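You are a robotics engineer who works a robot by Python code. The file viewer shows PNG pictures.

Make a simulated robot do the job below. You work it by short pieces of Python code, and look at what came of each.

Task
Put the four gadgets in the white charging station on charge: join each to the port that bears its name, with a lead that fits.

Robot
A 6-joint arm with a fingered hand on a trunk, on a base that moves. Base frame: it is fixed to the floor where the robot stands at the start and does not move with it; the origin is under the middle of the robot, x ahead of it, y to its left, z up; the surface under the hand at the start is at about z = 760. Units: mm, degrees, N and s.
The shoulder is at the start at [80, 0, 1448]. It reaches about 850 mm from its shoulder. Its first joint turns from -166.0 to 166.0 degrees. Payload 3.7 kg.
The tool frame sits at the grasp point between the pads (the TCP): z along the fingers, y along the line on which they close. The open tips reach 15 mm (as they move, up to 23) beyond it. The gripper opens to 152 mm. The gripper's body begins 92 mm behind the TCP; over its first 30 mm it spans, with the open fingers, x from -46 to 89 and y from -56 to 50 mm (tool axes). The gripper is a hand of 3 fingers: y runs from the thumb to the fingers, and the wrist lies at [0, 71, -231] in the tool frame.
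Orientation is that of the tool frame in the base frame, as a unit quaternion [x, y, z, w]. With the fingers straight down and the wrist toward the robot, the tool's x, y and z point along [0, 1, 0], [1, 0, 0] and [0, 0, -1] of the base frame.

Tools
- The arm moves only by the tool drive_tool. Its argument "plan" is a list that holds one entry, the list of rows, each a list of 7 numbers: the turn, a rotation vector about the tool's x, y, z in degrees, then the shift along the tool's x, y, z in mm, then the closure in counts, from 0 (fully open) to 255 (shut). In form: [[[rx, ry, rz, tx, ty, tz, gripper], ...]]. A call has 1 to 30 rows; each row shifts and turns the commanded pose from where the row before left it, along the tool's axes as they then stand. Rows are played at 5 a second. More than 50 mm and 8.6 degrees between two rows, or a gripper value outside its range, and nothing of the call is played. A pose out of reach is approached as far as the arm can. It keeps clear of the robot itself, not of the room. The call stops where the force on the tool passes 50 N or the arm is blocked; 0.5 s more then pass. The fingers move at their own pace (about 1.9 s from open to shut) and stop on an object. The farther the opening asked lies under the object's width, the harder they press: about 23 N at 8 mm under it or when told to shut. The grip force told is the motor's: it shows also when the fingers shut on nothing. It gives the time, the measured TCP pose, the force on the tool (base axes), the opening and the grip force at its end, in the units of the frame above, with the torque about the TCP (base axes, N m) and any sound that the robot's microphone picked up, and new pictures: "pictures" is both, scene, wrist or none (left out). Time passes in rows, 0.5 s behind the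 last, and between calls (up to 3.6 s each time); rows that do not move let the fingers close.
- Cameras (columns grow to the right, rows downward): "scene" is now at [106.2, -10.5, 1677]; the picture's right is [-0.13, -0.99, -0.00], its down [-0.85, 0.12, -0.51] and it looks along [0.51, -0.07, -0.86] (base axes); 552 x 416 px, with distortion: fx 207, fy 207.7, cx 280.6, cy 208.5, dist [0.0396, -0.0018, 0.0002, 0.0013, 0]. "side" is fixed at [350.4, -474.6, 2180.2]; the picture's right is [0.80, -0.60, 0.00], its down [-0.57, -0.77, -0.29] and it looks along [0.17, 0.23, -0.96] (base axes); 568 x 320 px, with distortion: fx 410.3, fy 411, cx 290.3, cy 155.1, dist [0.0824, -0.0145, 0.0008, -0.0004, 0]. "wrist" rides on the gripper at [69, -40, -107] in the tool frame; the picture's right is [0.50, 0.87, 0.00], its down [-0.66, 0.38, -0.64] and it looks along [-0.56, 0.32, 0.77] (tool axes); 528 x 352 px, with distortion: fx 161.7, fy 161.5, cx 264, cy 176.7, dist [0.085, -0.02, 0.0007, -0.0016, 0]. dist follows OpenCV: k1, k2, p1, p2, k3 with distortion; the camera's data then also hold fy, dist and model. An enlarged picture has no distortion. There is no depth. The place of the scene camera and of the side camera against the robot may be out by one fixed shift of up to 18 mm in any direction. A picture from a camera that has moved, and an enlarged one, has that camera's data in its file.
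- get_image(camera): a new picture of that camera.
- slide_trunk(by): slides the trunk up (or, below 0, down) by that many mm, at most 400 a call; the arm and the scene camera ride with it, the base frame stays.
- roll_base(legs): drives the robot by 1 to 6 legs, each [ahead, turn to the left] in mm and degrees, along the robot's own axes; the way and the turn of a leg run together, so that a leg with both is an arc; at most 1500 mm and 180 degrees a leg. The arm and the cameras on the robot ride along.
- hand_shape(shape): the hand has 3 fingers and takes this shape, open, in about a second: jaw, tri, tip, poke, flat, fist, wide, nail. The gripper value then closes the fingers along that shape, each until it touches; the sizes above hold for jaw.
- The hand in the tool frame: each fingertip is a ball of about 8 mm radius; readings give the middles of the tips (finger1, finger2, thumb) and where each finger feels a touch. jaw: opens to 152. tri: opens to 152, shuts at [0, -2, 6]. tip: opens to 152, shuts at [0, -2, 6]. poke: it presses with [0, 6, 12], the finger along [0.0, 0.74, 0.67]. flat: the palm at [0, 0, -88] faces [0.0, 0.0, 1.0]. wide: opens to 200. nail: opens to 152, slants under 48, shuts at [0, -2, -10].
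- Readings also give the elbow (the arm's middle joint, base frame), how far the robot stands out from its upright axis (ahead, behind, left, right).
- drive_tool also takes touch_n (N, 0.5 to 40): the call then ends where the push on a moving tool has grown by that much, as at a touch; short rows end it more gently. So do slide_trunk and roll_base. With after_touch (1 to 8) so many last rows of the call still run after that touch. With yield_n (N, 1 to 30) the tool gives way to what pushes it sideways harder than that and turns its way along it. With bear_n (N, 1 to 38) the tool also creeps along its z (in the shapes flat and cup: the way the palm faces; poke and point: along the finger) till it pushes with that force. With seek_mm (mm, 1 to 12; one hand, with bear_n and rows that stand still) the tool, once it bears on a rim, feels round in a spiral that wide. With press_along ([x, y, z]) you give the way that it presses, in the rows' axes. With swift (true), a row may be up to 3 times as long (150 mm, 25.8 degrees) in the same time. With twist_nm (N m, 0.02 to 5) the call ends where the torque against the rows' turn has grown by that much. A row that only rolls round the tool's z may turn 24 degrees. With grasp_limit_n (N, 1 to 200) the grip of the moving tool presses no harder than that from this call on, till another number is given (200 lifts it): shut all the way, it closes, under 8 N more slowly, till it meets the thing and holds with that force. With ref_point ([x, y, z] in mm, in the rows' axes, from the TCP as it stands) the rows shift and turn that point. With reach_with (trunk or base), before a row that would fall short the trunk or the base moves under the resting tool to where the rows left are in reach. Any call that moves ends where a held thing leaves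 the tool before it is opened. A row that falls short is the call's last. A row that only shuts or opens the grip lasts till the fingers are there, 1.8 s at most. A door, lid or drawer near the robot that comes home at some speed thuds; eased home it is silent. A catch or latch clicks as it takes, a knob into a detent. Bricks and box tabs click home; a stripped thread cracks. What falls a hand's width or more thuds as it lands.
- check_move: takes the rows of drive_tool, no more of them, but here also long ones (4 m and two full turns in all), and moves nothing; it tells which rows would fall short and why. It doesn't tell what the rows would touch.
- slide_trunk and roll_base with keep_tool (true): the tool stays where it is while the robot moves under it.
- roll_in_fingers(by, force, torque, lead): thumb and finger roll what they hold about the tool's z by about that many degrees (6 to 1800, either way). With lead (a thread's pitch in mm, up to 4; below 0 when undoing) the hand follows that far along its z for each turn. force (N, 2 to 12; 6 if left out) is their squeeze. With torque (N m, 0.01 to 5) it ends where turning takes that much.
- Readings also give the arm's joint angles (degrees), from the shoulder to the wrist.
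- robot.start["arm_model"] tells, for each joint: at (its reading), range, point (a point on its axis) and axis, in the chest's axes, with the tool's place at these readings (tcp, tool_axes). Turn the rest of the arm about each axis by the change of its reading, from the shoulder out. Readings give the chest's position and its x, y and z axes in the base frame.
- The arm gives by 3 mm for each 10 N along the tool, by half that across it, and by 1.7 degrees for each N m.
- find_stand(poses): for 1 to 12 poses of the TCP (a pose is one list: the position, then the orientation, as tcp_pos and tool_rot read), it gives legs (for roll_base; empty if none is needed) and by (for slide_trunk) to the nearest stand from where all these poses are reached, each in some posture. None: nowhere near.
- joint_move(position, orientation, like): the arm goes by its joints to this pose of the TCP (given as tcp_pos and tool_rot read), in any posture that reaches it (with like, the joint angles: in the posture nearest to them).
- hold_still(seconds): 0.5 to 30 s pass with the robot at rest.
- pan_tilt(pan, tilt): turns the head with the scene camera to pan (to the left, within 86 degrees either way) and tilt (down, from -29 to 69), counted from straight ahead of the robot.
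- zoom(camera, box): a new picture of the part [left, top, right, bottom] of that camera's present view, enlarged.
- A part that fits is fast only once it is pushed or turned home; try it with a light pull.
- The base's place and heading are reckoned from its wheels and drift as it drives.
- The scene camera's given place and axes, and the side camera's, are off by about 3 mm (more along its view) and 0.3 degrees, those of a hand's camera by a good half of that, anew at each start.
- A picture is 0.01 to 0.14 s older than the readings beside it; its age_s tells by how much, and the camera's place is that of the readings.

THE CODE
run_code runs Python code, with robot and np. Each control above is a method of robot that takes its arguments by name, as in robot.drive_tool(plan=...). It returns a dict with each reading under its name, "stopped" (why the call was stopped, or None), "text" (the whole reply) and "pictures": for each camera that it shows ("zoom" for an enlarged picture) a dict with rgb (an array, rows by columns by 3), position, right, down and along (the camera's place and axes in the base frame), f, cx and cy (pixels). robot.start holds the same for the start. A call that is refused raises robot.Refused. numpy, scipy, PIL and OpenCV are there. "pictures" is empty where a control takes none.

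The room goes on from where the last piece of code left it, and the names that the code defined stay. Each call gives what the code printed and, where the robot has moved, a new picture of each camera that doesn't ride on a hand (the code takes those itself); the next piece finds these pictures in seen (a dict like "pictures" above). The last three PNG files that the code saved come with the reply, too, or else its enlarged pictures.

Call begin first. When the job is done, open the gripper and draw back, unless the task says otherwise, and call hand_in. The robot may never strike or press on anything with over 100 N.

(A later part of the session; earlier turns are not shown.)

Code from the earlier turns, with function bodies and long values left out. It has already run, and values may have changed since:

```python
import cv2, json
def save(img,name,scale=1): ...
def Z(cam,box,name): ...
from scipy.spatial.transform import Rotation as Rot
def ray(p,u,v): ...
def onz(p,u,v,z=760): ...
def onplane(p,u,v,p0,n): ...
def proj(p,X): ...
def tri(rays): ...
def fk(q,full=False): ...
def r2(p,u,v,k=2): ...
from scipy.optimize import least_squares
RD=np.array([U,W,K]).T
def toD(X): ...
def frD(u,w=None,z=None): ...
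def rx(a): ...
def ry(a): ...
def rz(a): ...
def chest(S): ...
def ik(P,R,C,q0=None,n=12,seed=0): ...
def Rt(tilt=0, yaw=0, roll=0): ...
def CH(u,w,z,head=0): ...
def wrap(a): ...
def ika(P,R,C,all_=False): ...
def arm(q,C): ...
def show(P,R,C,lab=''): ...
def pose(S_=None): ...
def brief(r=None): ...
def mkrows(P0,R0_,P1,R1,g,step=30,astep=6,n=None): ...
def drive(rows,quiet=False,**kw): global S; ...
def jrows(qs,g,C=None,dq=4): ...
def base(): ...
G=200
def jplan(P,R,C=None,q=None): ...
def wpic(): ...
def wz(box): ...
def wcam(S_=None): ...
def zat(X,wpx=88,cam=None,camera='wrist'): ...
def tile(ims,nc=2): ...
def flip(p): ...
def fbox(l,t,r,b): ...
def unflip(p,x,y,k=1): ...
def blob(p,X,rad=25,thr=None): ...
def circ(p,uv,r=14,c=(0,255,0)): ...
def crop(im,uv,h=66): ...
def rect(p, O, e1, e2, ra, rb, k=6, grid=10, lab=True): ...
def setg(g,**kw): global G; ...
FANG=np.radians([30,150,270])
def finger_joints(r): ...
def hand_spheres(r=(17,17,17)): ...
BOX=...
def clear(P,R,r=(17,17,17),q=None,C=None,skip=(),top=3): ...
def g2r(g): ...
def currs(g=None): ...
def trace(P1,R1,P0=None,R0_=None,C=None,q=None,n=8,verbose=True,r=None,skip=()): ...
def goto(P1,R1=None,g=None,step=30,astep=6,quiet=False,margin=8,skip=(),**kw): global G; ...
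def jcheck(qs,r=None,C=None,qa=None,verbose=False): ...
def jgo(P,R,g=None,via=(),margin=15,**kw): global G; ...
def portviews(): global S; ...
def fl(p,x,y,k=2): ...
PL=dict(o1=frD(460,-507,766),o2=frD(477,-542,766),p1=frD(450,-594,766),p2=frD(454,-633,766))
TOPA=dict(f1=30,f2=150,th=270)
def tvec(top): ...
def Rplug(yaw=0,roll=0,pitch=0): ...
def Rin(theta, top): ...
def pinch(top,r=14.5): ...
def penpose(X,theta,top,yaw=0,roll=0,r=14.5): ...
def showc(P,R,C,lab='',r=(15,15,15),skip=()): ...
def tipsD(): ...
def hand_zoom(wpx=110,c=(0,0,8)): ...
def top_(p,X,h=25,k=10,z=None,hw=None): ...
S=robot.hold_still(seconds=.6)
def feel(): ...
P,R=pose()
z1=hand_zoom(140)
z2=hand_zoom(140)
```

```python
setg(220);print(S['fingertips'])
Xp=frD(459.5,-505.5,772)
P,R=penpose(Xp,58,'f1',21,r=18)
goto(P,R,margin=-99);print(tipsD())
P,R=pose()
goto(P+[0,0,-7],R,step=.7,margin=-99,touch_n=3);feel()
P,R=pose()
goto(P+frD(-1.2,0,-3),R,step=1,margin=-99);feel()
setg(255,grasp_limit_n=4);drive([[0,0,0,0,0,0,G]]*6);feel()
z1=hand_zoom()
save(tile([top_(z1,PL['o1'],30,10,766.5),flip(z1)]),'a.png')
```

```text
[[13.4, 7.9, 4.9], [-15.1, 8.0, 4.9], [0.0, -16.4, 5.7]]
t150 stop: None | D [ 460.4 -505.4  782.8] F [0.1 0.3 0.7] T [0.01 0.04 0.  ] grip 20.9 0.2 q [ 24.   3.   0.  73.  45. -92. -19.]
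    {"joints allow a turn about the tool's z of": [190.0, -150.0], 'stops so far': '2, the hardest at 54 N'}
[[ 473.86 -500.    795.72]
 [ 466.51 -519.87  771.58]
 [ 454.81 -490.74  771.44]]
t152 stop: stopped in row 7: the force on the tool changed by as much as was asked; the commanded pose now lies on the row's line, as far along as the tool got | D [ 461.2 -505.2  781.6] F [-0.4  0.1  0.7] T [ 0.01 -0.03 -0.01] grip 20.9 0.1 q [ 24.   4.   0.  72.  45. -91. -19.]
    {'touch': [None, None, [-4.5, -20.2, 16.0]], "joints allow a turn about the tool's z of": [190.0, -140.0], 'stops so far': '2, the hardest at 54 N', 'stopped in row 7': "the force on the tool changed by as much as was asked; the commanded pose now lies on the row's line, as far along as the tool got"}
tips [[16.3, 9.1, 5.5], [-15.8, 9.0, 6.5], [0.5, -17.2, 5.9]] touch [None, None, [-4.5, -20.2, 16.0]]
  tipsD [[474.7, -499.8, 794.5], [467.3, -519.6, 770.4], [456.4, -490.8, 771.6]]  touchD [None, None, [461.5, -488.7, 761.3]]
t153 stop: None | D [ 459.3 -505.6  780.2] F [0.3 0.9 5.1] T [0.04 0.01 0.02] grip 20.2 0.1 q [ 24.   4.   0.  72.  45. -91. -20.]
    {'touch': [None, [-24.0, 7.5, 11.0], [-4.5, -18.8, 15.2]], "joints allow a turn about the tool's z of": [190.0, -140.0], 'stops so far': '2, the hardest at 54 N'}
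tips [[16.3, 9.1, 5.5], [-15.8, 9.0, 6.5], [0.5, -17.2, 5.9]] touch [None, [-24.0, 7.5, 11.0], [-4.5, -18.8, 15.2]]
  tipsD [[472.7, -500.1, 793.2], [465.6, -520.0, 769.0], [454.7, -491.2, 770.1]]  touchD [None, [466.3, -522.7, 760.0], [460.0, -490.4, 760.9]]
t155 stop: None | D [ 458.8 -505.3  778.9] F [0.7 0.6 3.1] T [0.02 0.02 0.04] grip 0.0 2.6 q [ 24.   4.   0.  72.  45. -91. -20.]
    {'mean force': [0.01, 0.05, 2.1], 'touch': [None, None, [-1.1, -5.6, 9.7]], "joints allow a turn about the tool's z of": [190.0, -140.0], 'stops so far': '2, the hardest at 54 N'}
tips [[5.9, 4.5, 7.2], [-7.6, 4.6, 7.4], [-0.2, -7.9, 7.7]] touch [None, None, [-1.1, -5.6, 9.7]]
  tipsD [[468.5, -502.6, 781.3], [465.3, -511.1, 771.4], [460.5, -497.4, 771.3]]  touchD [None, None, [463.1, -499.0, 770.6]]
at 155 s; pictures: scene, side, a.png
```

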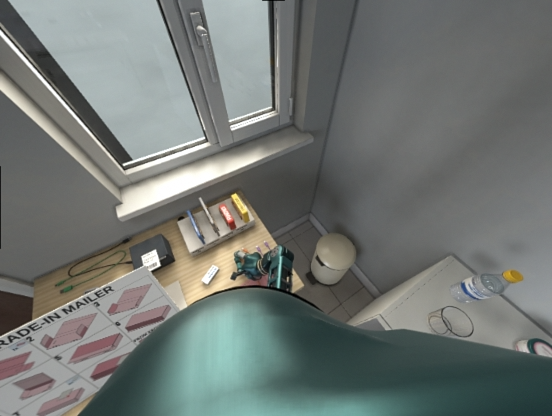

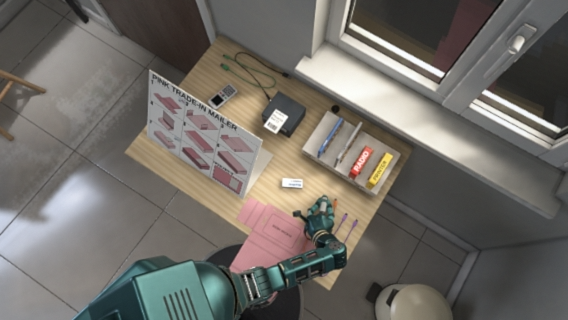

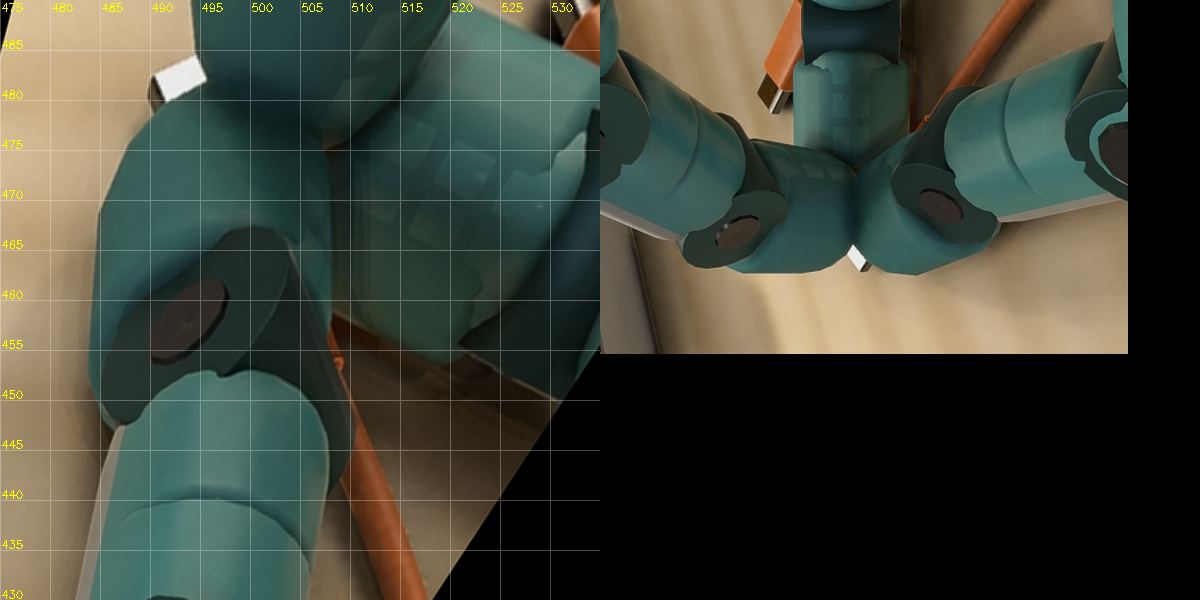

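```python
P,R=pose();goto(P+[0,0,12],R,step=4,margin=-99,quiet=True)
setg(190)
z2=hand_zoom(140)
save(top_(z2,PL['o1'],25,10,766),'a.png')
def Rnail(yaw,fing,side=1):
    # hand straight down; finger 'fing' stands on the left (side=1) / right (-1) of a plug pointing along yaw
    a=np.radians(yaw+90*side);t=np.array([np.cos(a),np.sin(a),0]);z=np.array([0,0,-1.]);s_=np.cross(z,t)
    tt=tvec(fing);ss=np.cross([0,0,1.],tt)
    return RD@np.array([t,s_,z]).T@np.array([tt,ss,[0,0,1.]])
C=chest(S)
for f in TOPA:
  for side in (1,-1):
    print('==',f,side)
    showc(frD(468,-503,762),Rnail(22,f,side),C,'pick',(40,40,40),('desk',))
    showc(frD(420,-722,762),Rnail(-90,f,side),C,'place',(40,40,40),('desk',))
for top in ('f1','th'):
    R=Rplug(-90,0,-15)@Rin(60,top);showc(frD(420,-712,755)-R@pinch(top),R,C,'pen '+top)
```

```text
== f1 1
pick [ -12.   29.    0.   48.  -31. -102.  -51.] 13 [ 265. -450. 1087.] [ 512. -447.  993.] [(19.4, 'ear', 'f1'), (20.6, 'station', 'f2'), (27.8, 'radio', 'f2')]
place none
== f1 -1
pick [  6.  13.   0.  73.  39. -74. 104.] 41 [ 177. -484. 1044.] [ 425. -559.  993.] [(2.7, 'radio', 'cam'), (18.5, 'reader', 'cam'), (30.3, 'ear', 'th')]
place [  22.   15.    0.   71.  -22.  -51. -145.] 27 [ 169. -518. 1047.] [ 385. -661.  993.] [(102.1, 'station', 'f2'), (114.7, 'printer', 'f2'), (150.7, 'radio', 'f2')]
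place [ 22.  15.   0.  71. 158.  51.  35.] 4 [ 169. -518. 1047.] [ 385. -661.  993.] [(102.1, 'station', 'f2'), (114.7, 'printer', 'f2'), (150.7, 'radio', 'f2')]
== f2 1
pick none
place [ 17.  28.   0.  49. -41. -81. -81.] 34 [ 238. -543. 1084.] [ 455. -661.  993.] [(99.0, 'station', 'f2'), (113.9, 'printer', 'wrist'), (148.2, 'radio', 'wrist')]
== f2 -1
pick [  -4.   41.    0.   25.    0. -106.    1.] 9 [ 316. -484. 1133.] [ 538. -513.  993.] [(30.3, 'ear', 'f1'), (37.4, 'reader', 'wrist'), (44.8, 'station', 'f1')]
pick [ -4.  51.   0.   2.   0. -93.   0.] 0 [ 352. -488. 1179.] [ 538. -513.  993.] [(30.3, 'ear', 'f1'), (37.4, 'reader', 'wrist'), (44.8, 'station', 'f1')]
place [ 35.  34.   0.  39.  38. -87.  66.] 28 [ 220. -610. 1104.] [ 385. -783.  993.] [(101.4, 'printer', 'cam'), (102.1, 'station', 'th'), (150.7, 'radio', 'th')]
== th 1
pick [   4.   29.    0.   48.   31. -102.   52.] 13 [ 256. -503. 1086.] [ 495. -568.  993.] [(19.4, 'ear', 'th'), (20.6, 'station', 'f1'), (27.8, 'radio', 'f1')]
place [ 33.  17.   0.  68.  32. -58. 125.] 47 [ 164. -543. 1052.] [ 349. -722.  993.] [(99.0, 'station', 'th'), (121.4, 'printer', 'th'), (177.3, 'radio', 'th')]
== th -1
pick [ -13.   14.    0.   73.  -39.  -74. -103.] 41 [ 183. -447. 1045.] [ 442. -437.  993.] [(30.3, 'ear', 'f2'), (44.8, 'station', 'f2'), (49.2, 'reader', 'f2')]
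place none
pen f1 [ 12.   5.   0.  76.  -6. -41. 116.] 56 [ 127. -476. 1031.] [ 359. -575.  952.] [(2.6, 'desk', 'th'), (67.5, 'printer', 'cam'), (83.9, 'station', 'cam')]
pen th [ -3.  26.   0.  22. -92. -81. -48.] 20 [ 250. -476. 1078.] [ 420. -500.  877.] [(2.6, 'desk', 'f2'), (73.8, 'ear', 'wrist'), (92.8, 'station', 'f2')]
pen th [ -3.  33.   0.   5. -93. -81. -39.] 3 [ 284. -481. 1103.] [ 420. -500.  877.] [(2.6, 'desk', 'f2'), (73.8, 'ear', 'wrist'), (92.8, 'station', 'f2')]
at 157 s; pictures: scene, side, a.png
```

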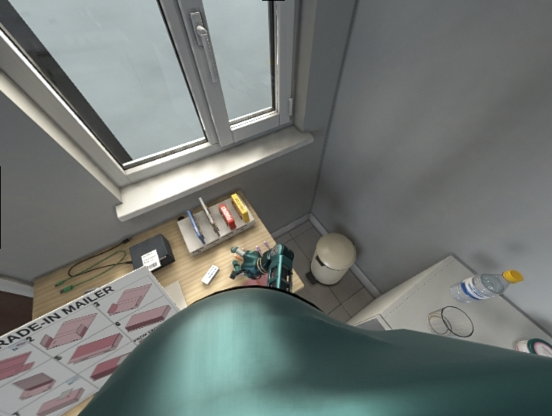

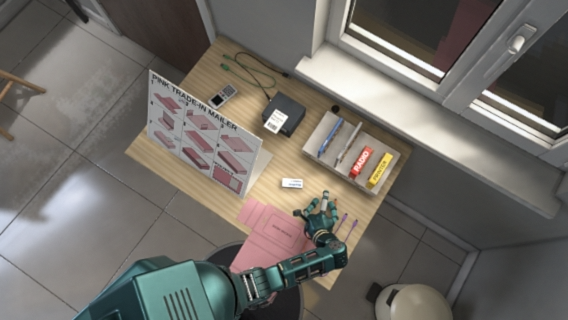

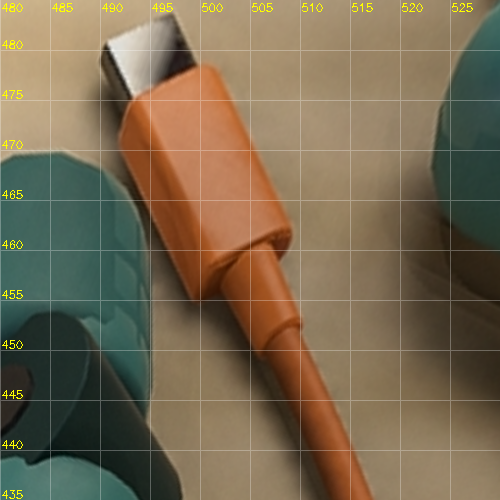

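```python
P,R=pose();goto(P+frD(-10,0,70),R,quiet=True)
Rn=Rnail(23,'th',1)
jgo(frD(455,-520,850),Rn)
# open in the nail shape high above the gadgets' reach
goto(frD(440,-520,860),Rn,quiet=True)
print(clear(*pose(),(84,84,84)))
```

```text
Traceback (most recent call last):
  File "code41", line 4, in <module>
    jgo(frD(455,-520,850),Rn)
    ~~~^^^^^^^^^^^^^^^^^^^^^^
  File "code26", line 44, in jgo
    qs=list(via);qs.append(jplan(P,R,q=np.array(qs[-1]) if qs else None))
                           ~~~~~^^^^^^^^^^^^^^^^^^^^^^^^^^^^^^^^^^^^^^^^
  File "code18", line 5, in jplan
    if not ss: raise Exception('no ik')
               ^^^^^^^^^^^^^^^^^^^^^^^^
Exception: no ik
at 158 s; pictures: scene, side
```

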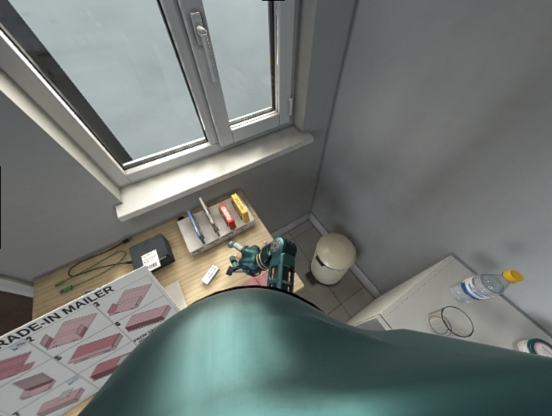

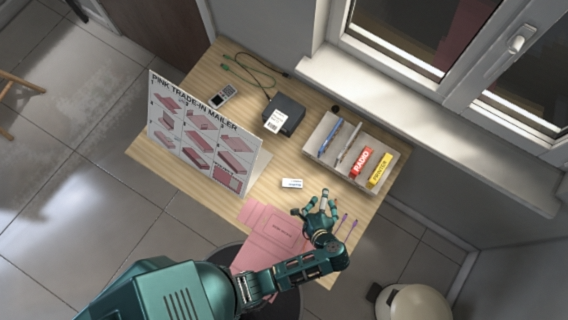

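```python
assert clear(*pose(),(84,84,84))[0][0]>10
S=robot.hand_shape(shape='nail');setg(195,grasp_limit_n=200);setg(195)
goto(frD(468,-501,790),Rn,margin=15,touch_n=5);feel()
z1=hand_zoom(130,(0,0,20))
save(tile([top_(z1,frD(468,-501,766),30,10,766),flip(z1)]),'a.png')
```

```text
t166 stop: None | D [ 469.6 -502.4  788.9] F [-0.1 -0.3  0.1] T [ 0.01  0.01 -0.03] grip 35.5 0.1 q [   4.   27.    0.   58.   32. -109.   56.]
    {"joints allow a turn about the tool's z of": [110.0, -20.0], 'stops so far': '2, the hardest at 54 N'}
tips [[22.9, 13.2, -9.9], [-21.9, 13.2, -9.5], [-0.2, -26.3, -9.9]] touch None
  tipsD [[495.8, -505.5, 798.8], [454.6, -523.1, 798.5], [459.1, -478.3, 798.7]]  touchD []
at 166 s; pictures: scene, side, a.png
```

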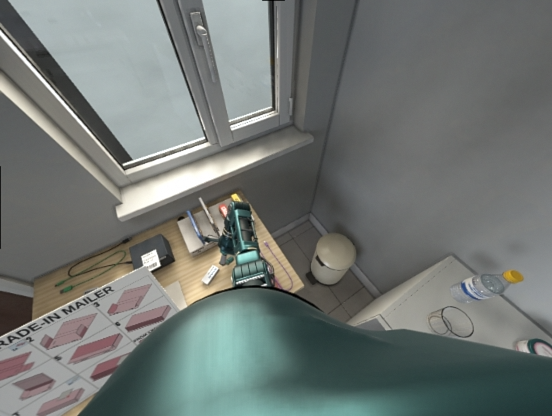

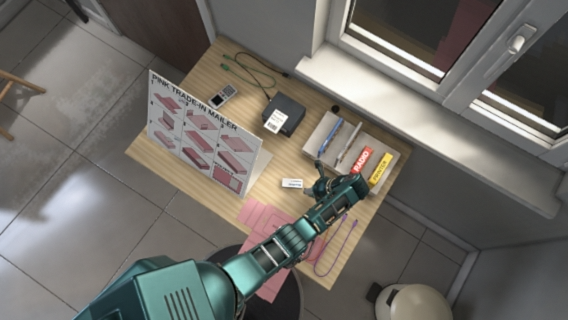

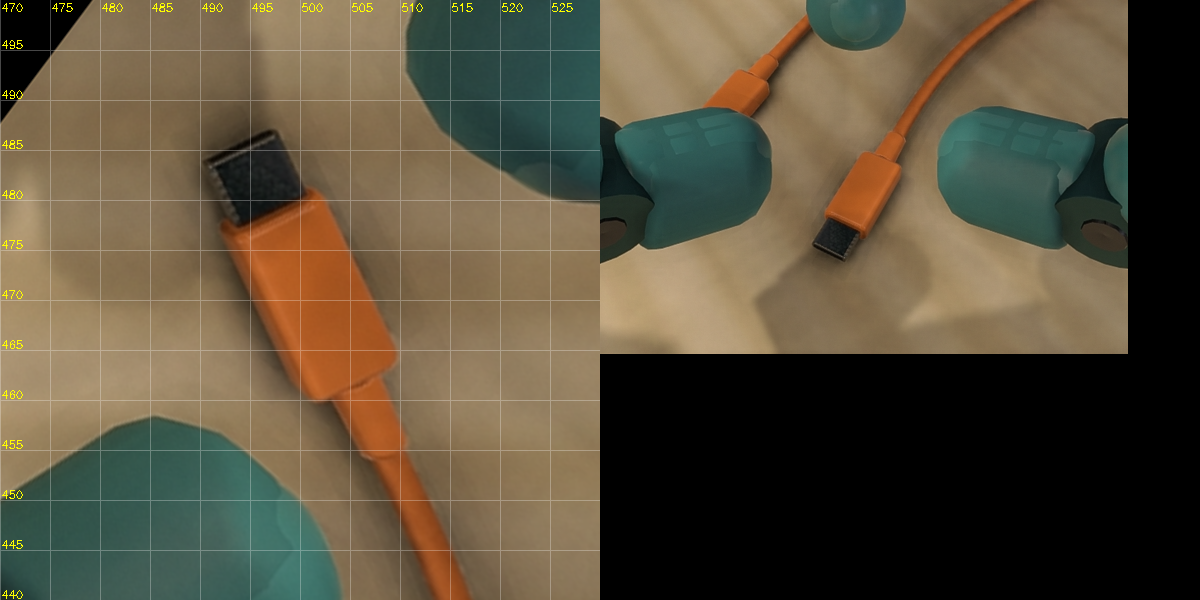

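```python
def nailgrab(Xc,R,lim=6,yoff=3):
    global G
    P=Xc+yoff*R[:,1];P[2]=769
    goto(P,R,margin=0,skip=('desk',),touch_n=4,step=8)
    P[2]=752
    goto(P,R,margin=0,skip=('desk',),touch_n=3,step=1.2);feel()
    G=255
    drive([[0,0,0,0,0,0,G]]*10,grasp_limit_n=lim,bear_n=3);feel()
nailgrab(frD(469.8,-501.7,766),Rn)
z1=hand_zoom(130,(0,0,0))
P,R=pose();goto(P+[0,0,24],R,step=6,margin=0,skip=('desk',));feel()
z2=hand_zoom(130,(0,0,0))
save(tile([flip(z1),flip(z2)]),'a.png',1.3)
```

```text
t167 stop: None | D [ 469.3 -503.5  769.5] F [0.5 0.3 0.5] T [ 0.01  0.04 -0.01] grip 35.5 0.1 q [   4.   28.    0.   50.   32. -104.   52.]
    {"joints allow a turn about the tool's z of": [110.0, -230.0], 'stops so far': '2, the hardest at 54 N'}
t170 stop: stopped in row 11: the force on the tool changed by as much as was asked; the commanded pose now lies on the row's line, as far along as the tool got | D [ 472.3 -503.9  757.8] F [-0.3  0.7  0.1] T [0.   0.   0.01] grip 36.1 0.0 q [   4.   30.    0.   45.   31. -101.   50.]
    {'touch': [[19.1, 14.1, -1.6], None, None], "joints allow a turn about the tool's z of": [110.0, -50.0], 'stops so far': '2, the hardest at 54 N', 'stopped in row 11': "the force on the tool changed by as much as was asked; the commanded pose now lies on the row's line, as far along as the tool got"}
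tips [[22.9, 13.2, -9.9], [-22.8, 13.8, -9.7], [-0.2, -26.3, -9.9]] touch [[19.1, 14.1, -1.6], None, None]
  tipsD [[498.5, -507.1, 767.8], [456.7, -525.5, 767.3], [461.8, -479.8, 767.8]]  touchD [[495.4, -509.4, 759.5], None, None]
t173 stop: None | D [ 471.2 -504.6  759. ] F [0.5 0.5 3.2] T [ 0.01 -0.01 -0.02] grip 11.5 5.2 q [   4.   30.    0.   45.   31. -101.   50.]
    {'mean force': [0.48, 0.1, 3.2], 'touch': [[7.6, -0.5, -6.5], [-9.2, -0.9, -4.4], [-0.4, -10.0, -5.9]], "joints allow a turn about the tool's z of": [110.0, -40.0], 'stops so far': '2, the hardest at 54 N'}
tips [[9.1, 4.6, -11.3], [-10.6, 5.4, -10.5], [0.3, -16.2, -9.9]] touch [[7.6, -0.5, -6.5], [-9.2, -0.9, -4.4], [-0.4, -10.0, -5.9]]
  tipsD [[481.4, -505.3, 770.3], [463.6, -513.7, 769.5], [465.1, -489.6, 768.9]]  touchD [[478.0, -501.2, 765.5], [462.4, -507.4, 763.4], [466.9, -495.6, 764.9]]
t174 stop: None | D [ 470.8 -504.3  781.1] F [-0.1 -1.1  0.4] T [ 0.01 -0.03  0.  ] grip 9.9 5.6 q [   4.   28.    0.   55.   32. -107.   54.]
    {'touch': [[7.2, -1.1, -3.8], [-7.7, -0.7, -4.0], [-0.3, -10.2, -4.5]], "joints allow a turn about the tool's z of": [110.0, -230.0], 'stops so far': '2, the hardest at 54 N'}
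tips [[8.7, 5.1, -9.6], [-9.7, 6.1, -11.3], [-0.1, -14.8, -9.2]] touch [[7.2, -1.1, -3.8], [-7.7, -0.7, -4.0], [-0.3, -10.2, -4.5]]
  tipsD [[480.8, -505.5, 790.7], [464.3, -513.6, 792.5], [464.9, -490.6, 790.3]]  touchD [[477.0, -500.4, 784.9], [463.4, -506.6, 785.1], [466.5, -495.0, 785.6]]
at 174 s; pictures: scene, side, a.png
```

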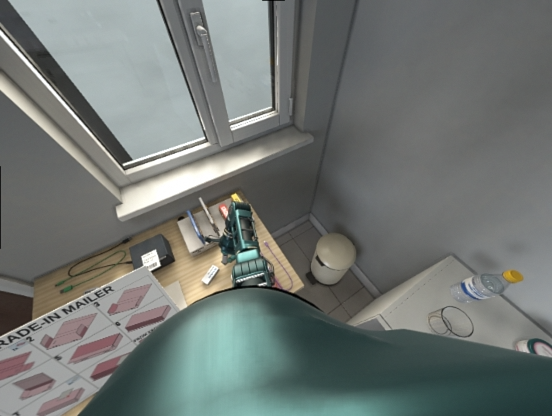

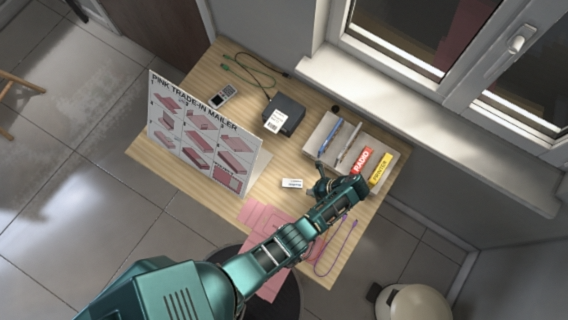

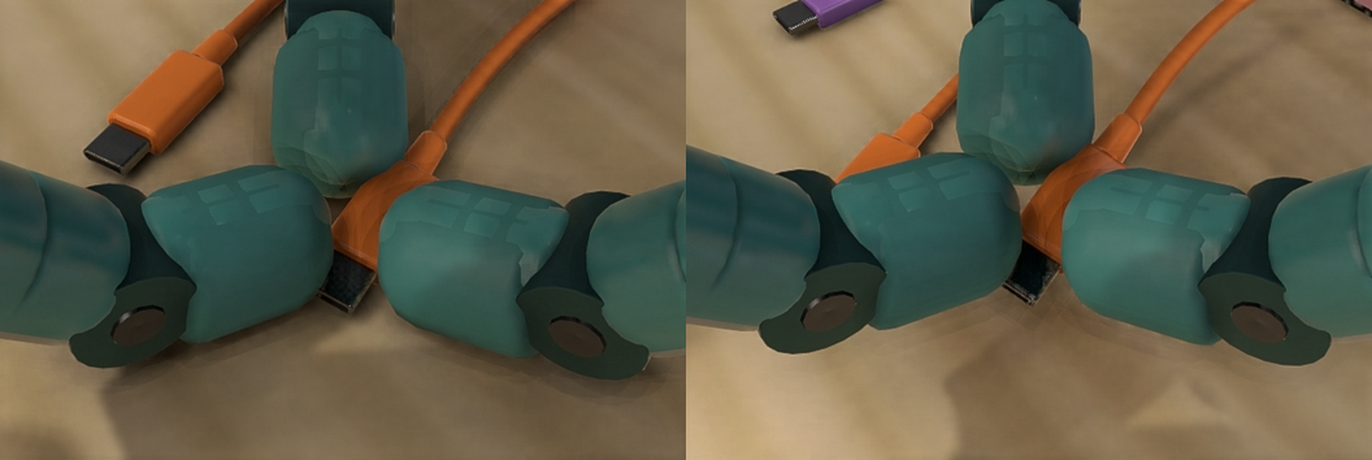

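```python
goto(frD(450,-540,800),Rnail(0,'th',1),step=12,astep=4,grasp_limit_n=8)
goto(frD(420,-600,820),Rnail(-40,'th',1),step=12,astep=4);feel()
cam=wpic();save(flip(cam),'a.png',2)
z=Z('side',[260,160,400,300],'b.png')
```

```text
t176 stop: None | D [ 450.4 -540.1  799.7] F [0.6 0.7 0.3] T [-0.02  0.02 -0.03] grip 10.0 8.0 q [  12.   20.    0.   71.   38. -105.   73.]
    {'touch': [[7.4, -1.1, -3.2], [-9.0, -0.2, -5.1], [-0.3, -9.8, -4.7]], "joints allow a turn about the tool's z of": [90.0, -20.0], 'stops so far': '2, the hardest at 54 N'}
t178 stop: None | D [ 420.9 -598.4  819.2] F [-0.4 -0.4 -0.2] T [ 0.05 -0.02  0.01] grip 9.6 7.6 q [ 22.  12.   0.  88.  39. -94. 101.]
    {'touch': [[5.8, -2.6, -4.8], [-8.4, -2.9, -7.6], [0.1, -10.6, -3.2]], "joints allow a turn about the tool's z of": [60.0, -40.0], 'stops so far': '2, the hardest at 54 N'}
tips [[8.6, 4.9, -10.8], [-8.7, 4.4, -11.5], [-0.1, -14.8, -9.2]] touch [[5.8, -2.6, -4.8], [-8.4, -2.9, -7.6], [0.1, -10.6, -3.2]]
  tipsD [[424.5, -607.6, 830.0], [411.5, -596.1, 830.8], [430.4, -586.9, 828.3]]  touchD [[427.1, -600.1, 824.0], [416.4, -590.8, 826.8], [427.8, -590.3, 822.3]]
at 178 s; pictures: scene, side, a.png, b.png
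```

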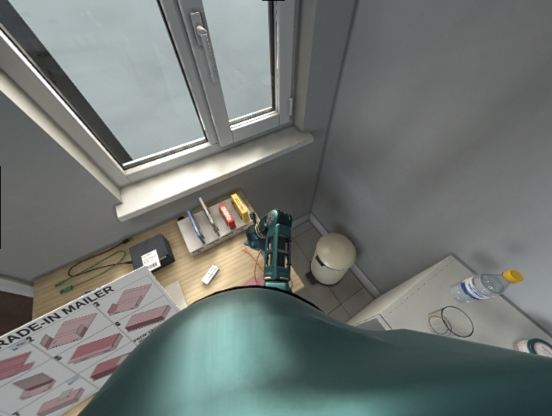

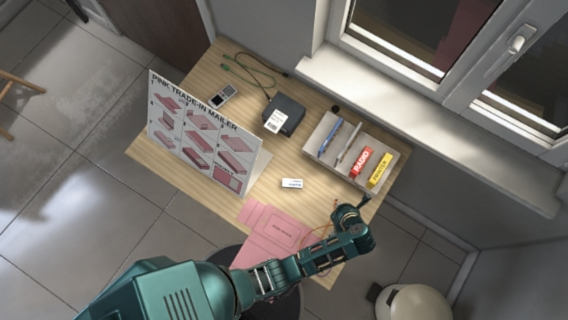

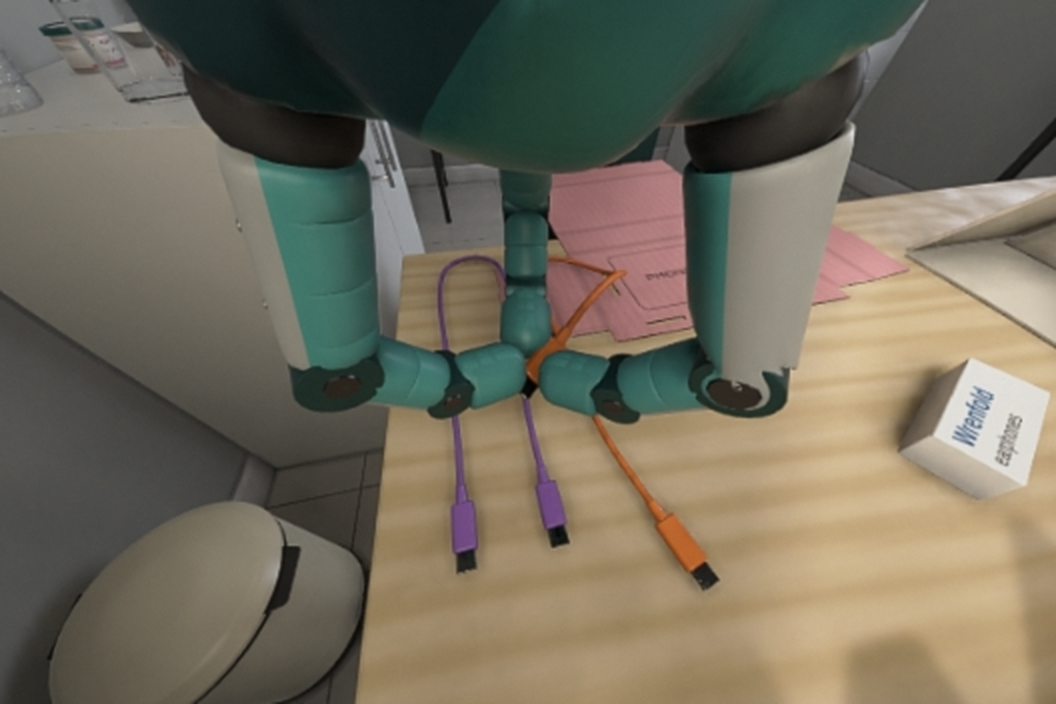

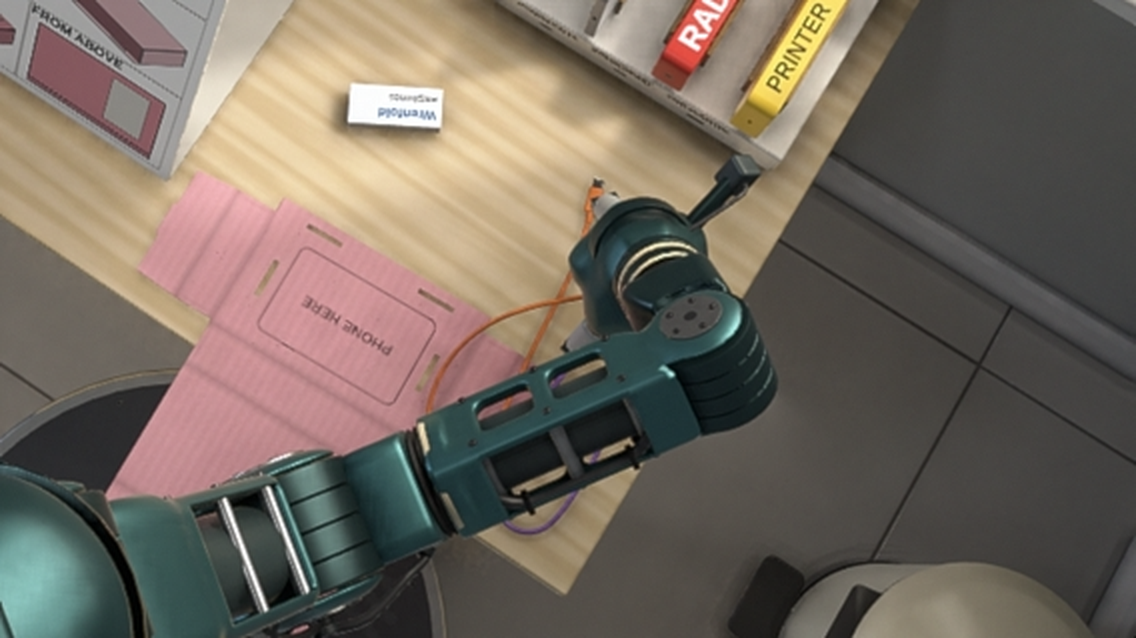

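```python
for x,y in [(358,700),(378,480),(402,258)]:
    o,d=fl(cam,x,y);print(toD(o+d*(760-o[2])/d[2]))
print(trace(frD(385,-715,800),Rnail(-78,'th',1),n=4))
```

```text
[ 503.9  -672.47  760.  ]
[ 430.61 -676.12  760.  ]
[ 237.3  -678.35  760.  ]
   0.25 [ 26.  11.   0.  87.  39. -89. 105.] 26 [ 150. -513. 1041.] [ 360. -673. 1046.] [(40.3, 'desk', 'th'), (78.6, 'printer', 'cam')]
   0.5 [ 30.  11.   0.  86.  38. -85. 108.] 30 [ 145. -518. 1041.] [ 343. -693. 1041.] [(35.5, 'desk', 'th'), (109.0, 'printer', 'cam')]
   0.75 [ 34.  12.   0.  85.  37. -80. 112.] 35 [ 142. -525. 1042.] [ 329. -712. 1036.] [(32.6, 'desk', 'f2'), (122.0, 'station', 'th')]
   1.0 [ 37.  13.   0.  82.  35. -75. 117.] 40 [ 141. -532. 1043.] [ 316. -730. 1031.] [(44.3, 'desk', 'f2'), (137.6, 'station', 'th')]
(np.float64(25.92389613782497), (32.6, 'desk', 'f2'))
at 178 s; pictures: none, as the robot has not moved
```

```python
BOX['desk']=([205,-676,725],[790,165,760])
Rq=Rnail(-78,'th',1)
goto(frD(385,-715,800),Rq,step=12,astep=4)
goto(frD(385,-727,764),Rq,step=8,margin=0,skip=('desk',),touch_n=4);feel()
z1=hand_zoom(200,(0,0,0))
setg(205,grasp_limit_n=200);S=robot.hold_still(seconds=1)
z2=hand_zoom(200,(0,0,0))
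save(tile([flip(z1),flip(z2)]),'a.png',1.3)
cam=wpic();save(flip(cam),'b.png',2)
```

```text
t181 stop: None | D [ 384.3 -716.7  799.6] F [ 0.3  0.8 -0.7] T [-0.04  0.    0.04] grip 9.5 8.3 q [ 38.  12.   0.  82.  36. -76. 116.]
    {'touch': [[6.4, -1.9, -4.8], [-8.5, -2.5, -7.9], [0.3, -9.0, -2.7]], "joints allow a turn about the tool's z of": [40.0, -80.0], 'stops so far': '2, the hardest at 54 N'}
t183 stop: None | D [ 383.6 -726.9  764.7] F [0.2 0.  0.4] T [ 0.02  0.   -0.02] grip 9.3 8.0 q [ 38.  15.   0.  72.  37. -69. 110.]
    {'touch': [[6.5, -2.2, -4.0], [-7.7, -2.1, -8.4], [0.4, -10.4, -2.8]], "joints allow a turn about the tool's z of": [40.0, -90.0], 'stops so far': '2, the hardest at 54 N'}
tips [[8.6, 4.9, -10.8], [-8.7, 4.4, -11.5], [-0.1, -14.8, -9.2]] touch [[6.5, -2.2, -4.0], [-7.7, -2.1, -8.4], [0.4, -10.4, -2.8]]
  tipsD [[380.6, -736.3, 775.5], [377.5, -719.3, 776.2], [398.1, -723.7, 773.9]]  touchD [[387.1, -732.8, 768.7], [384.1, -718.9, 773.1], [393.9, -725.2, 767.5]]
at 186 s; pictures: scene, side, a.png, b.png
```

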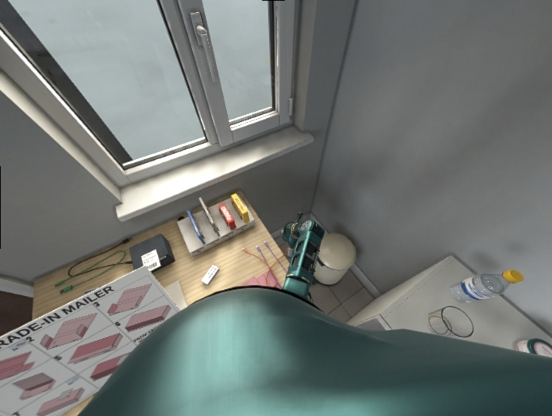

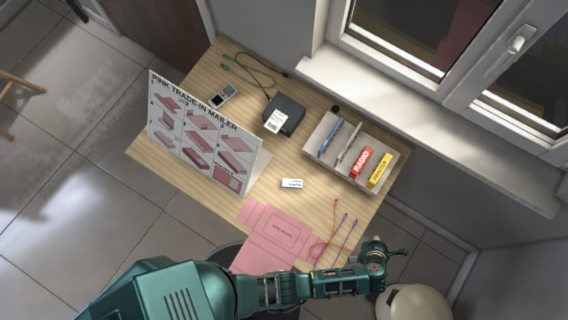

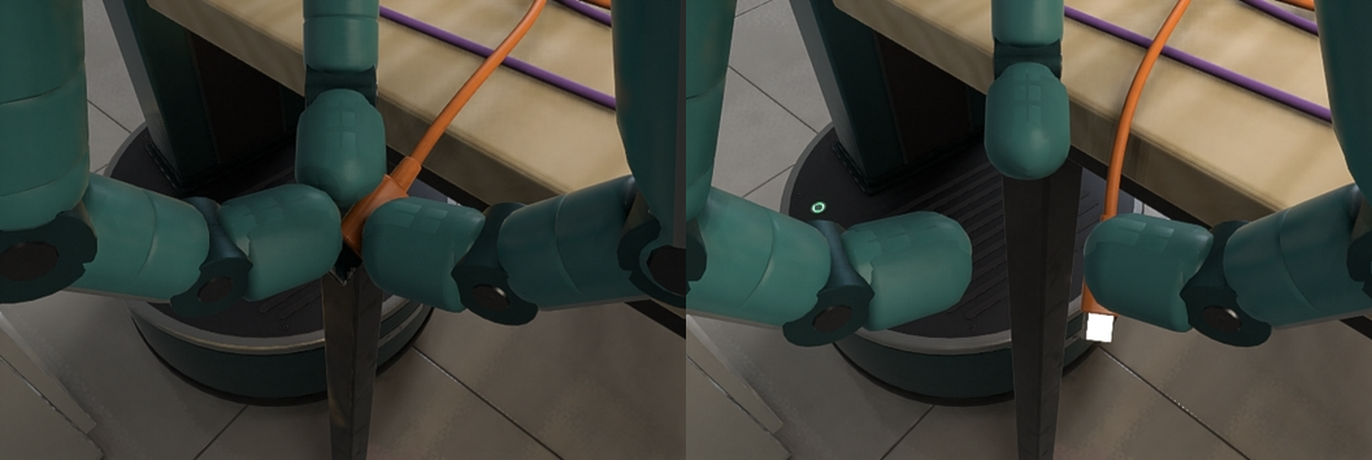

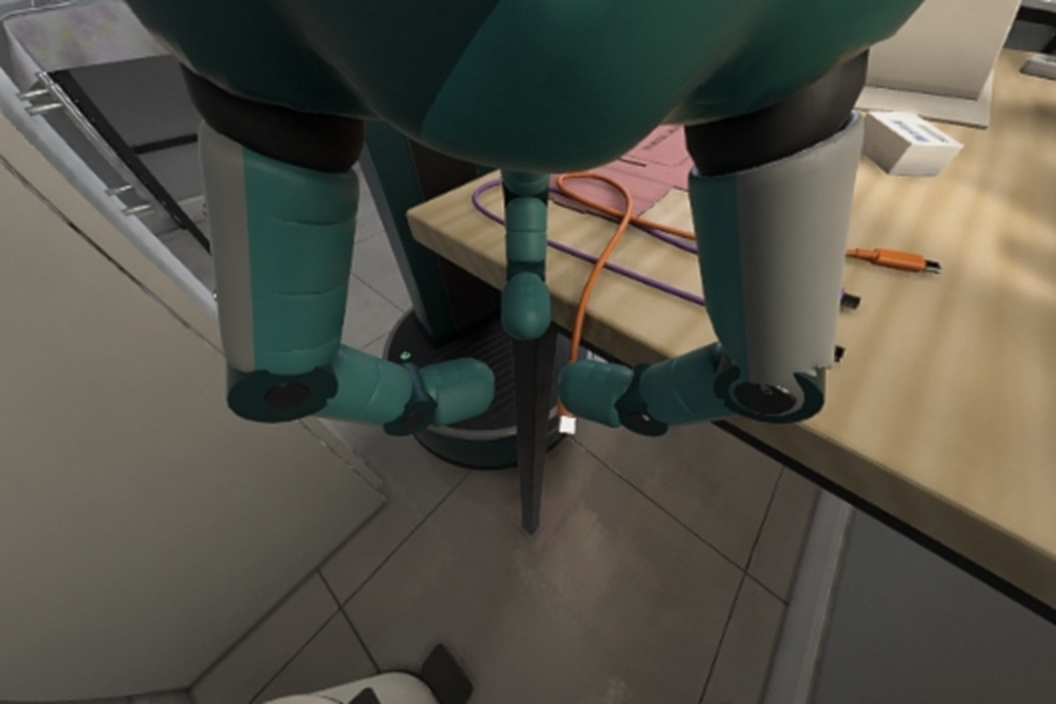

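```python
P,R=pose();goto(P+[0,0,18],R,step=8,margin=0,skip=('desk',),quiet=True)
setg(120)
HV=[]
Xh=frD(400,-722,745)
for d in ((15,0,0),(25,-45,5),):
    goto(P+[0,0,18]+frD(d),R,margin=5);S=robot.hold_still(seconds=.5)
    HV.append(zat(Xh,100))
Rq2=Rnail(-120,'th',1)
goto(frD(390,-740,790),Rq2,margin=5);S=robot.hold_still(seconds=.5)
HV.append(zat(Xh,100))
HV.append(zat(Xh,94,camera='side'))
save(tile([p['rgb'] for p in HV]),'a.png',1.3)
```

```text
t188 stop: None | D [ 399.6 -728.3  782.6] F [-0.3  1.1 -0.4] T [-0.01  0.01 -0.03] grip 79.9 0.1 q [ 37.  16.   0.  74.  36. -71. 114.]
    {"joints allow a turn about the tool's z of": [40.0, -100.0], 'stops so far': '2, the hardest at 54 N'}
t190 stop: None | D [ 408.1 -768.1  787. ] F [ 0.4  0.3 -0.9] T [ 0.01 -0.01  0.02] grip 79.9 0.0 q [ 40.  24.   0.  62.  37. -70. 109.]
    {"joints allow a turn about the tool's z of": [50.0, -50.0], 'stops so far': '2, the hardest at 54 N'}
t192 stop: None | D [ 390.  -741.8  791.4] F [-0.1  0.1  0.4] T [ 0.03  0.02 -0.01] grip 79.9 0.0 q [ 34.  11.   0.  82.  12. -55. 162.]
    {"joints allow a turn about the tool's z of": [0.0, -140.0], 'stops so far': '2, the hardest at 54 N'}
at 193 s; pictures: scene, side, a.png
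```

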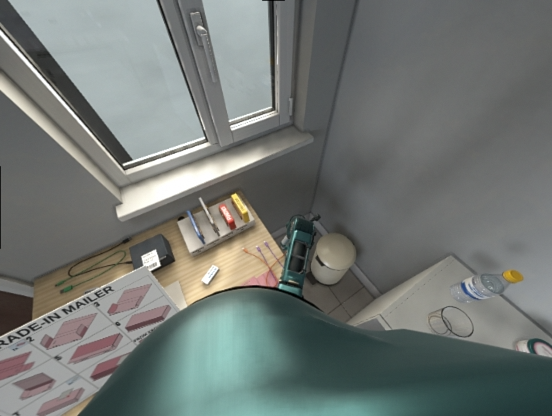

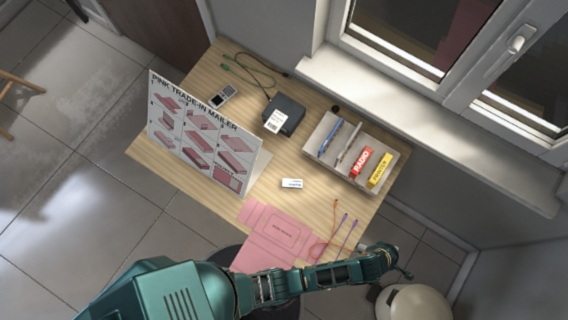

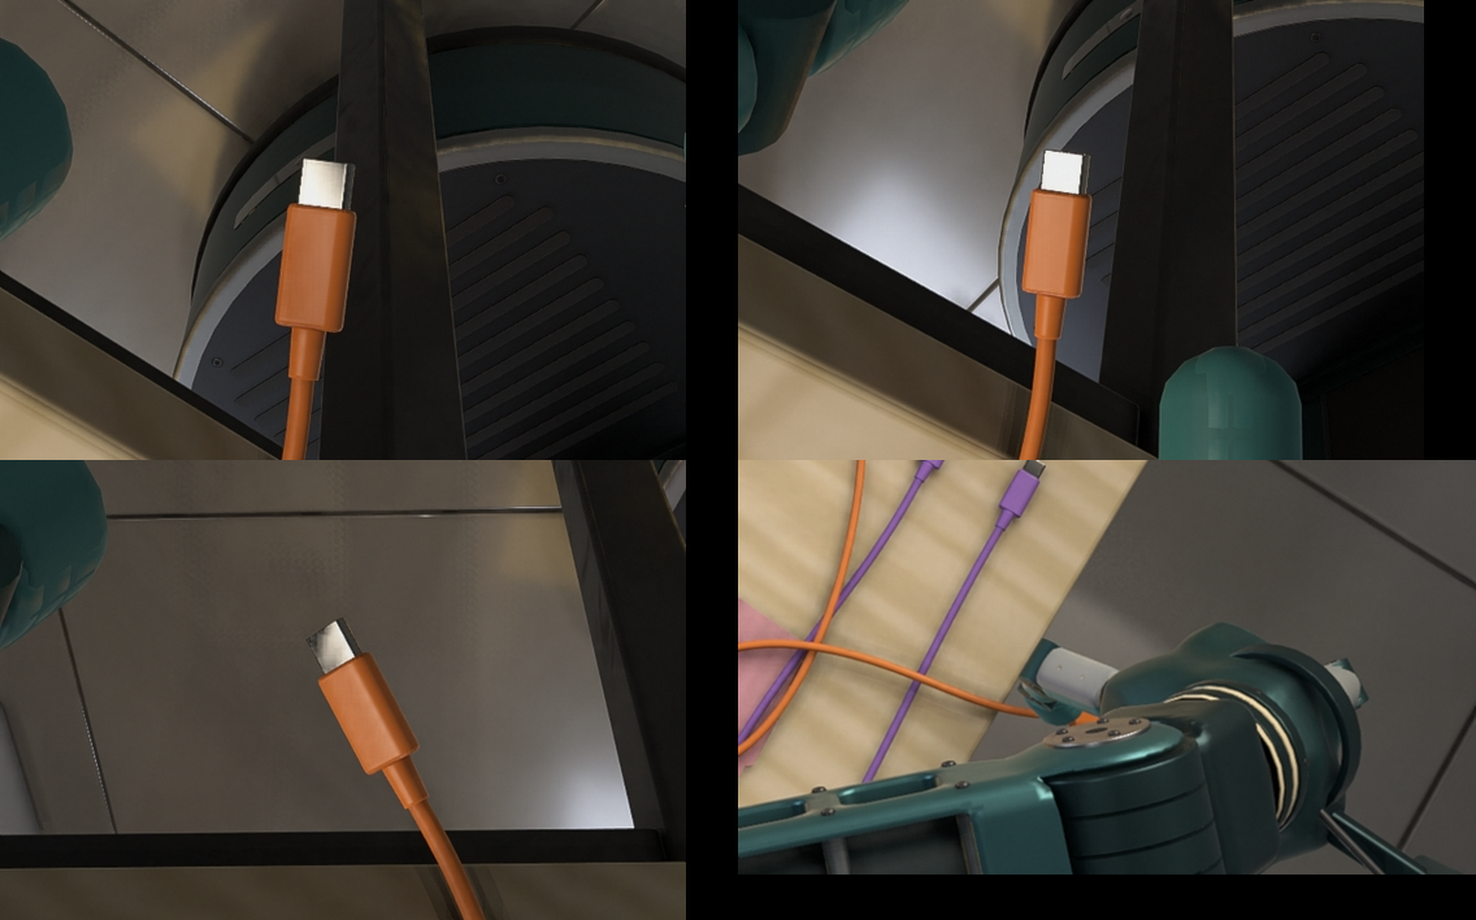

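```python
from scipy.spatial import ConvexHull
def rrect(w,t,r,n=5):
    r=min(r,w/2,t/2);o=[]
    for k,(sx,sy) in enumerate([(1,1),(-1,1),(-1,-1),(1,-1)]):
        for a in np.linspace(0,np.pi/2,n)+k*np.pi/2: o.append((sx*(w/2-r)+r*np.cos(a),sy*(t/2-r)+r*np.sin(a)))
    return np.array(o)
def prism(x0,x1,s0,s1=None):
    s1=s0 if s1 is None else s1
    return np.vstack([np.c_[np.full(len(s0),x0),s0],np.c_[np.full(len(s1),x1),s1]])
DIM=dict(C=dict(Lb=18,Wb=10.3,Tb=5.7,rb=1.6,Lm=6.7,Wm=8.25,Tm=2.4,rm=1.1,Lr=9,d1=5.3,d2=4.6))
def parts(d):
    return [prism(-d['Lb'],0,rrect(d['Wb'],d['Tb'],d['rb'])),prism(-d['Lb'],-d['Lb']-d['Lr'],rrect(d['d1'],d['d1'],9),rrect(d['d2'],d['d2'],9)),
            prism(0,d['Lm'],rrect(d['Wm'],d['Tm'],d['rm'])),prism(-d['Lb']-d['Lr']+1,-d['Lb']-d['Lr']-40,rrect(7,7,9),rrect(26,26,19))]
def cmask(p,col):
    im=cv2.GaussianBlur(p['rgb'],(0,0),.7);h=cv2.cvtColor(im,cv2.COLOR_RGB2HSV).astype(float);H,Sa,V=h[...,0]*2,h[...,1]/255,h[...,2]
    if col=='orange': m=(H>5)&(H<31)&(Sa>.52)&(V>45)
    if col=='purple': m=(H>255)&(H<320)&(Sa>.22)&(V>35)
    if col=='green': m=(H>85)&(H<152)&(Sa>.35)&(V>25)
    if col=='black': m=(V<BLK)&(Sa<.4)
    occ=(H>152)&(H<205)&(Sa>.15)
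    m=cv2.morphologyEx(m.astype(np.uint8),cv2.MORPH_CLOSE,np.ones((3,3)))
    return m,occ
BLK=50
def cpoints(p,col):
    m,occ=cmask(p,col)
    cs,_=cv2.findContours(cv2.resize(m,None,fx=2,fy=2,interpolation=cv2.INTER_NEAREST),cv2.RETR_EXTERNAL,cv2.CHAIN_APPROX_NONE)
    cs=[c[:,0] for c in cs if len(c)>60]
    if not cs: return np.zeros((0,2))
    pts=(np.vstack(cs)[::4]+.5)/2-.5
    occ=cv2.dilate(cv2.morphologyEx(occ.astype(np.uint8),cv2.MORPH_OPEN,np.ones((3,3))),np.ones((11,11)))
    H,Wd=m.shape;ii=np.clip(np.round(pts).astype(int),0,[Wd-1,H-1])
    return pts[(occ[ii[:,1],ii[:,0]]==0)&(pts[:,0]>2)&(pts[:,1]>2)&(pts[:,0]<Wd-3)&(pts[:,1]<H-3)]
def sdf(poly,pts):
    e=ConvexHull(poly).equations;return (pts@e[:,:2].T+e[:,2]).max(1)
def ypr(R):
    a=Rot.from_matrix(RD.T@R).as_euler('ZYX',degrees=True);return np.array([a[0],-a[1],a[2]])
def fitplug(views,col,X,R,d,free=(),prior=None,sig=.7,extra=None,gates=(60,25,10,5),verbose=True):
    d=dict(d);CP=[cpoints(p,col) for p in views];nv=len(views);off=np.zeros((nv,2))
    for gate in gates:
        sel=[]
        for p,c,o in zip(views,CP,off):
            pr_=[proj(p,X+q@R.T)+o for q in parts(d)]
            s_=np.minimum(sdf(pr_[0],c),sdf(pr_[1],c))
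            sel.append(c[(np.abs(s_)<gate)&((sdf(pr_[2],c)>2)|(gate>20))&(sdf(pr_[3],c)>0)])
        sc=[p['f']/np.linalg.norm(X-p['position']) for p in views]
        def unpack(x):
            dd=dict(d)
            for k,v in zip(free,x[6+2*nv:]): dd[k]=v
            return X+x[:3],R@Rot.from_rotvec(np.radians(x[3:6])).as_matrix(),x[6:6+2*nv].reshape(nv,2),dd
        def f(x):
            X_,R_,o_,dd=unpack(x);pp=parts(dd);res=[]
            for p,c,o,s_ in zip(views,sel,o_,sc):
                if len(c):
                    r_=np.minimum(sdf(proj(p,X_+pp[0]@R_.T)+o,c),sdf(proj(p,X_+pp[1]@R_.T)+o,c))+.2
                    res.append(r_/np.sqrt(1+np.abs(r_)/(gate/4))/3)
                res.append(o/s_/(sig if gate<20 else .1))
            res.append(x[:6]*.01)
            if prior is not None: res.append(prior(X_,R_))
            if extra is not None:
                for iv,pt,uv in extra: res.append((proj(views[iv],X_+R_@np.array(pt))+o_[iv]-uv)/1.5)
            return np.concatenate(res)
        x0=np.r_[np.zeros(6),off.ravel(),[d[k] for k in free]]
        r=least_squares(f,x0,diff_step=None,x_scale=1.0,max_nfev=30,jac='3-point')
        X,R,off,d=unpack(r.x)
    try: sd=np.sqrt(np.diag(np.linalg.inv(r.jac.T@r.jac)))[:6]
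    except Exception: sd=None
    if verbose: print('fit D',toD(X).round(1),'ypr',ypr(R).round(1),'n',[len(s_) for s_ in sel],'cost %.1f'%r.cost,'sd',sd,{k:round(d[k],2) for k in free},'off mm',(off/np.array(sc)[:,None]).round(1).tolist())
    return X,R,d,off
def overlay(p,X,R,d,o=(0,0),k=2,h=None):
    im=cv2.resize(p['rgb'],None,fx=k,fy=k,interpolation=cv2.INTER_CUBIC)
    for q in parts(d)[:3]:
        uv=(proj(p,X+q@R.T)+o+.5)*k-.5;hh=uv[ConvexHull(uv).vertices]
        cv2.polylines(im,[np.round(hh*16).astype(np.int32)],True,(0,255,255),1,cv2.LINE_AA,4)
    if h: im=crop(im,(proj(p,X-8*R[:,0])+o)*k,h)
    return im
def p13(i,x,y): return ray(HV[i],(x/1.3-(i%2)*568),(y/1.3-(i//2)*354))
Xf,e=tri([p13(0,322,209),p13(1,1061,193),p13(2,343,667)]);Xr,e2=tri([p13(0,310,329),p13(1,1052,295),p13(2,393,761)])
print(toD(Xf),e,toD(Xr),e2,np.linalg.norm(Xf-Xr))
dv=toD(Xf-Xr);R_=Rplug(np.degrees(np.arctan2(dv[1],dv[0])),0,np.degrees(np.arcsin(dv[2]/np.linalg.norm(dv))))
X,Rp,d,off=fitplug(HV[:3],'orange',Xf,R_,DIM['C'],free=('Lb','Wb','Tb','d1','d2'))
save(tile([overlay(p,X,Rp,d,o,2,220) for p,o in zip(HV,off)],3),'a.png')
```

```text
[ 400.44 -716.29  730.13] [1.01, 0.79, 0.37] [ 391.5  -703.36  740.91] [1.21, 0.79, 0.62] 19.058951957890258
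fit D [ 400.7 -716.4  730. ] ypr [-56.4 -30.1 -29.4] n [152, 124, 145] cost 6.7 sd [ 0.86  0.98  1.94 16.07  1.55  1.18] {'Lb': np.float64(19.23), 'Wb': np.float64(9.63), 'Tb': np.float64(7.64), 'd1': np.float64(5.64), 'd2': np.float64(4.79)} off mm [[0.5, 0.9], [-0.5, -0.6], [-0.2, -0.3]]
at 193 s; pictures: a.png
```

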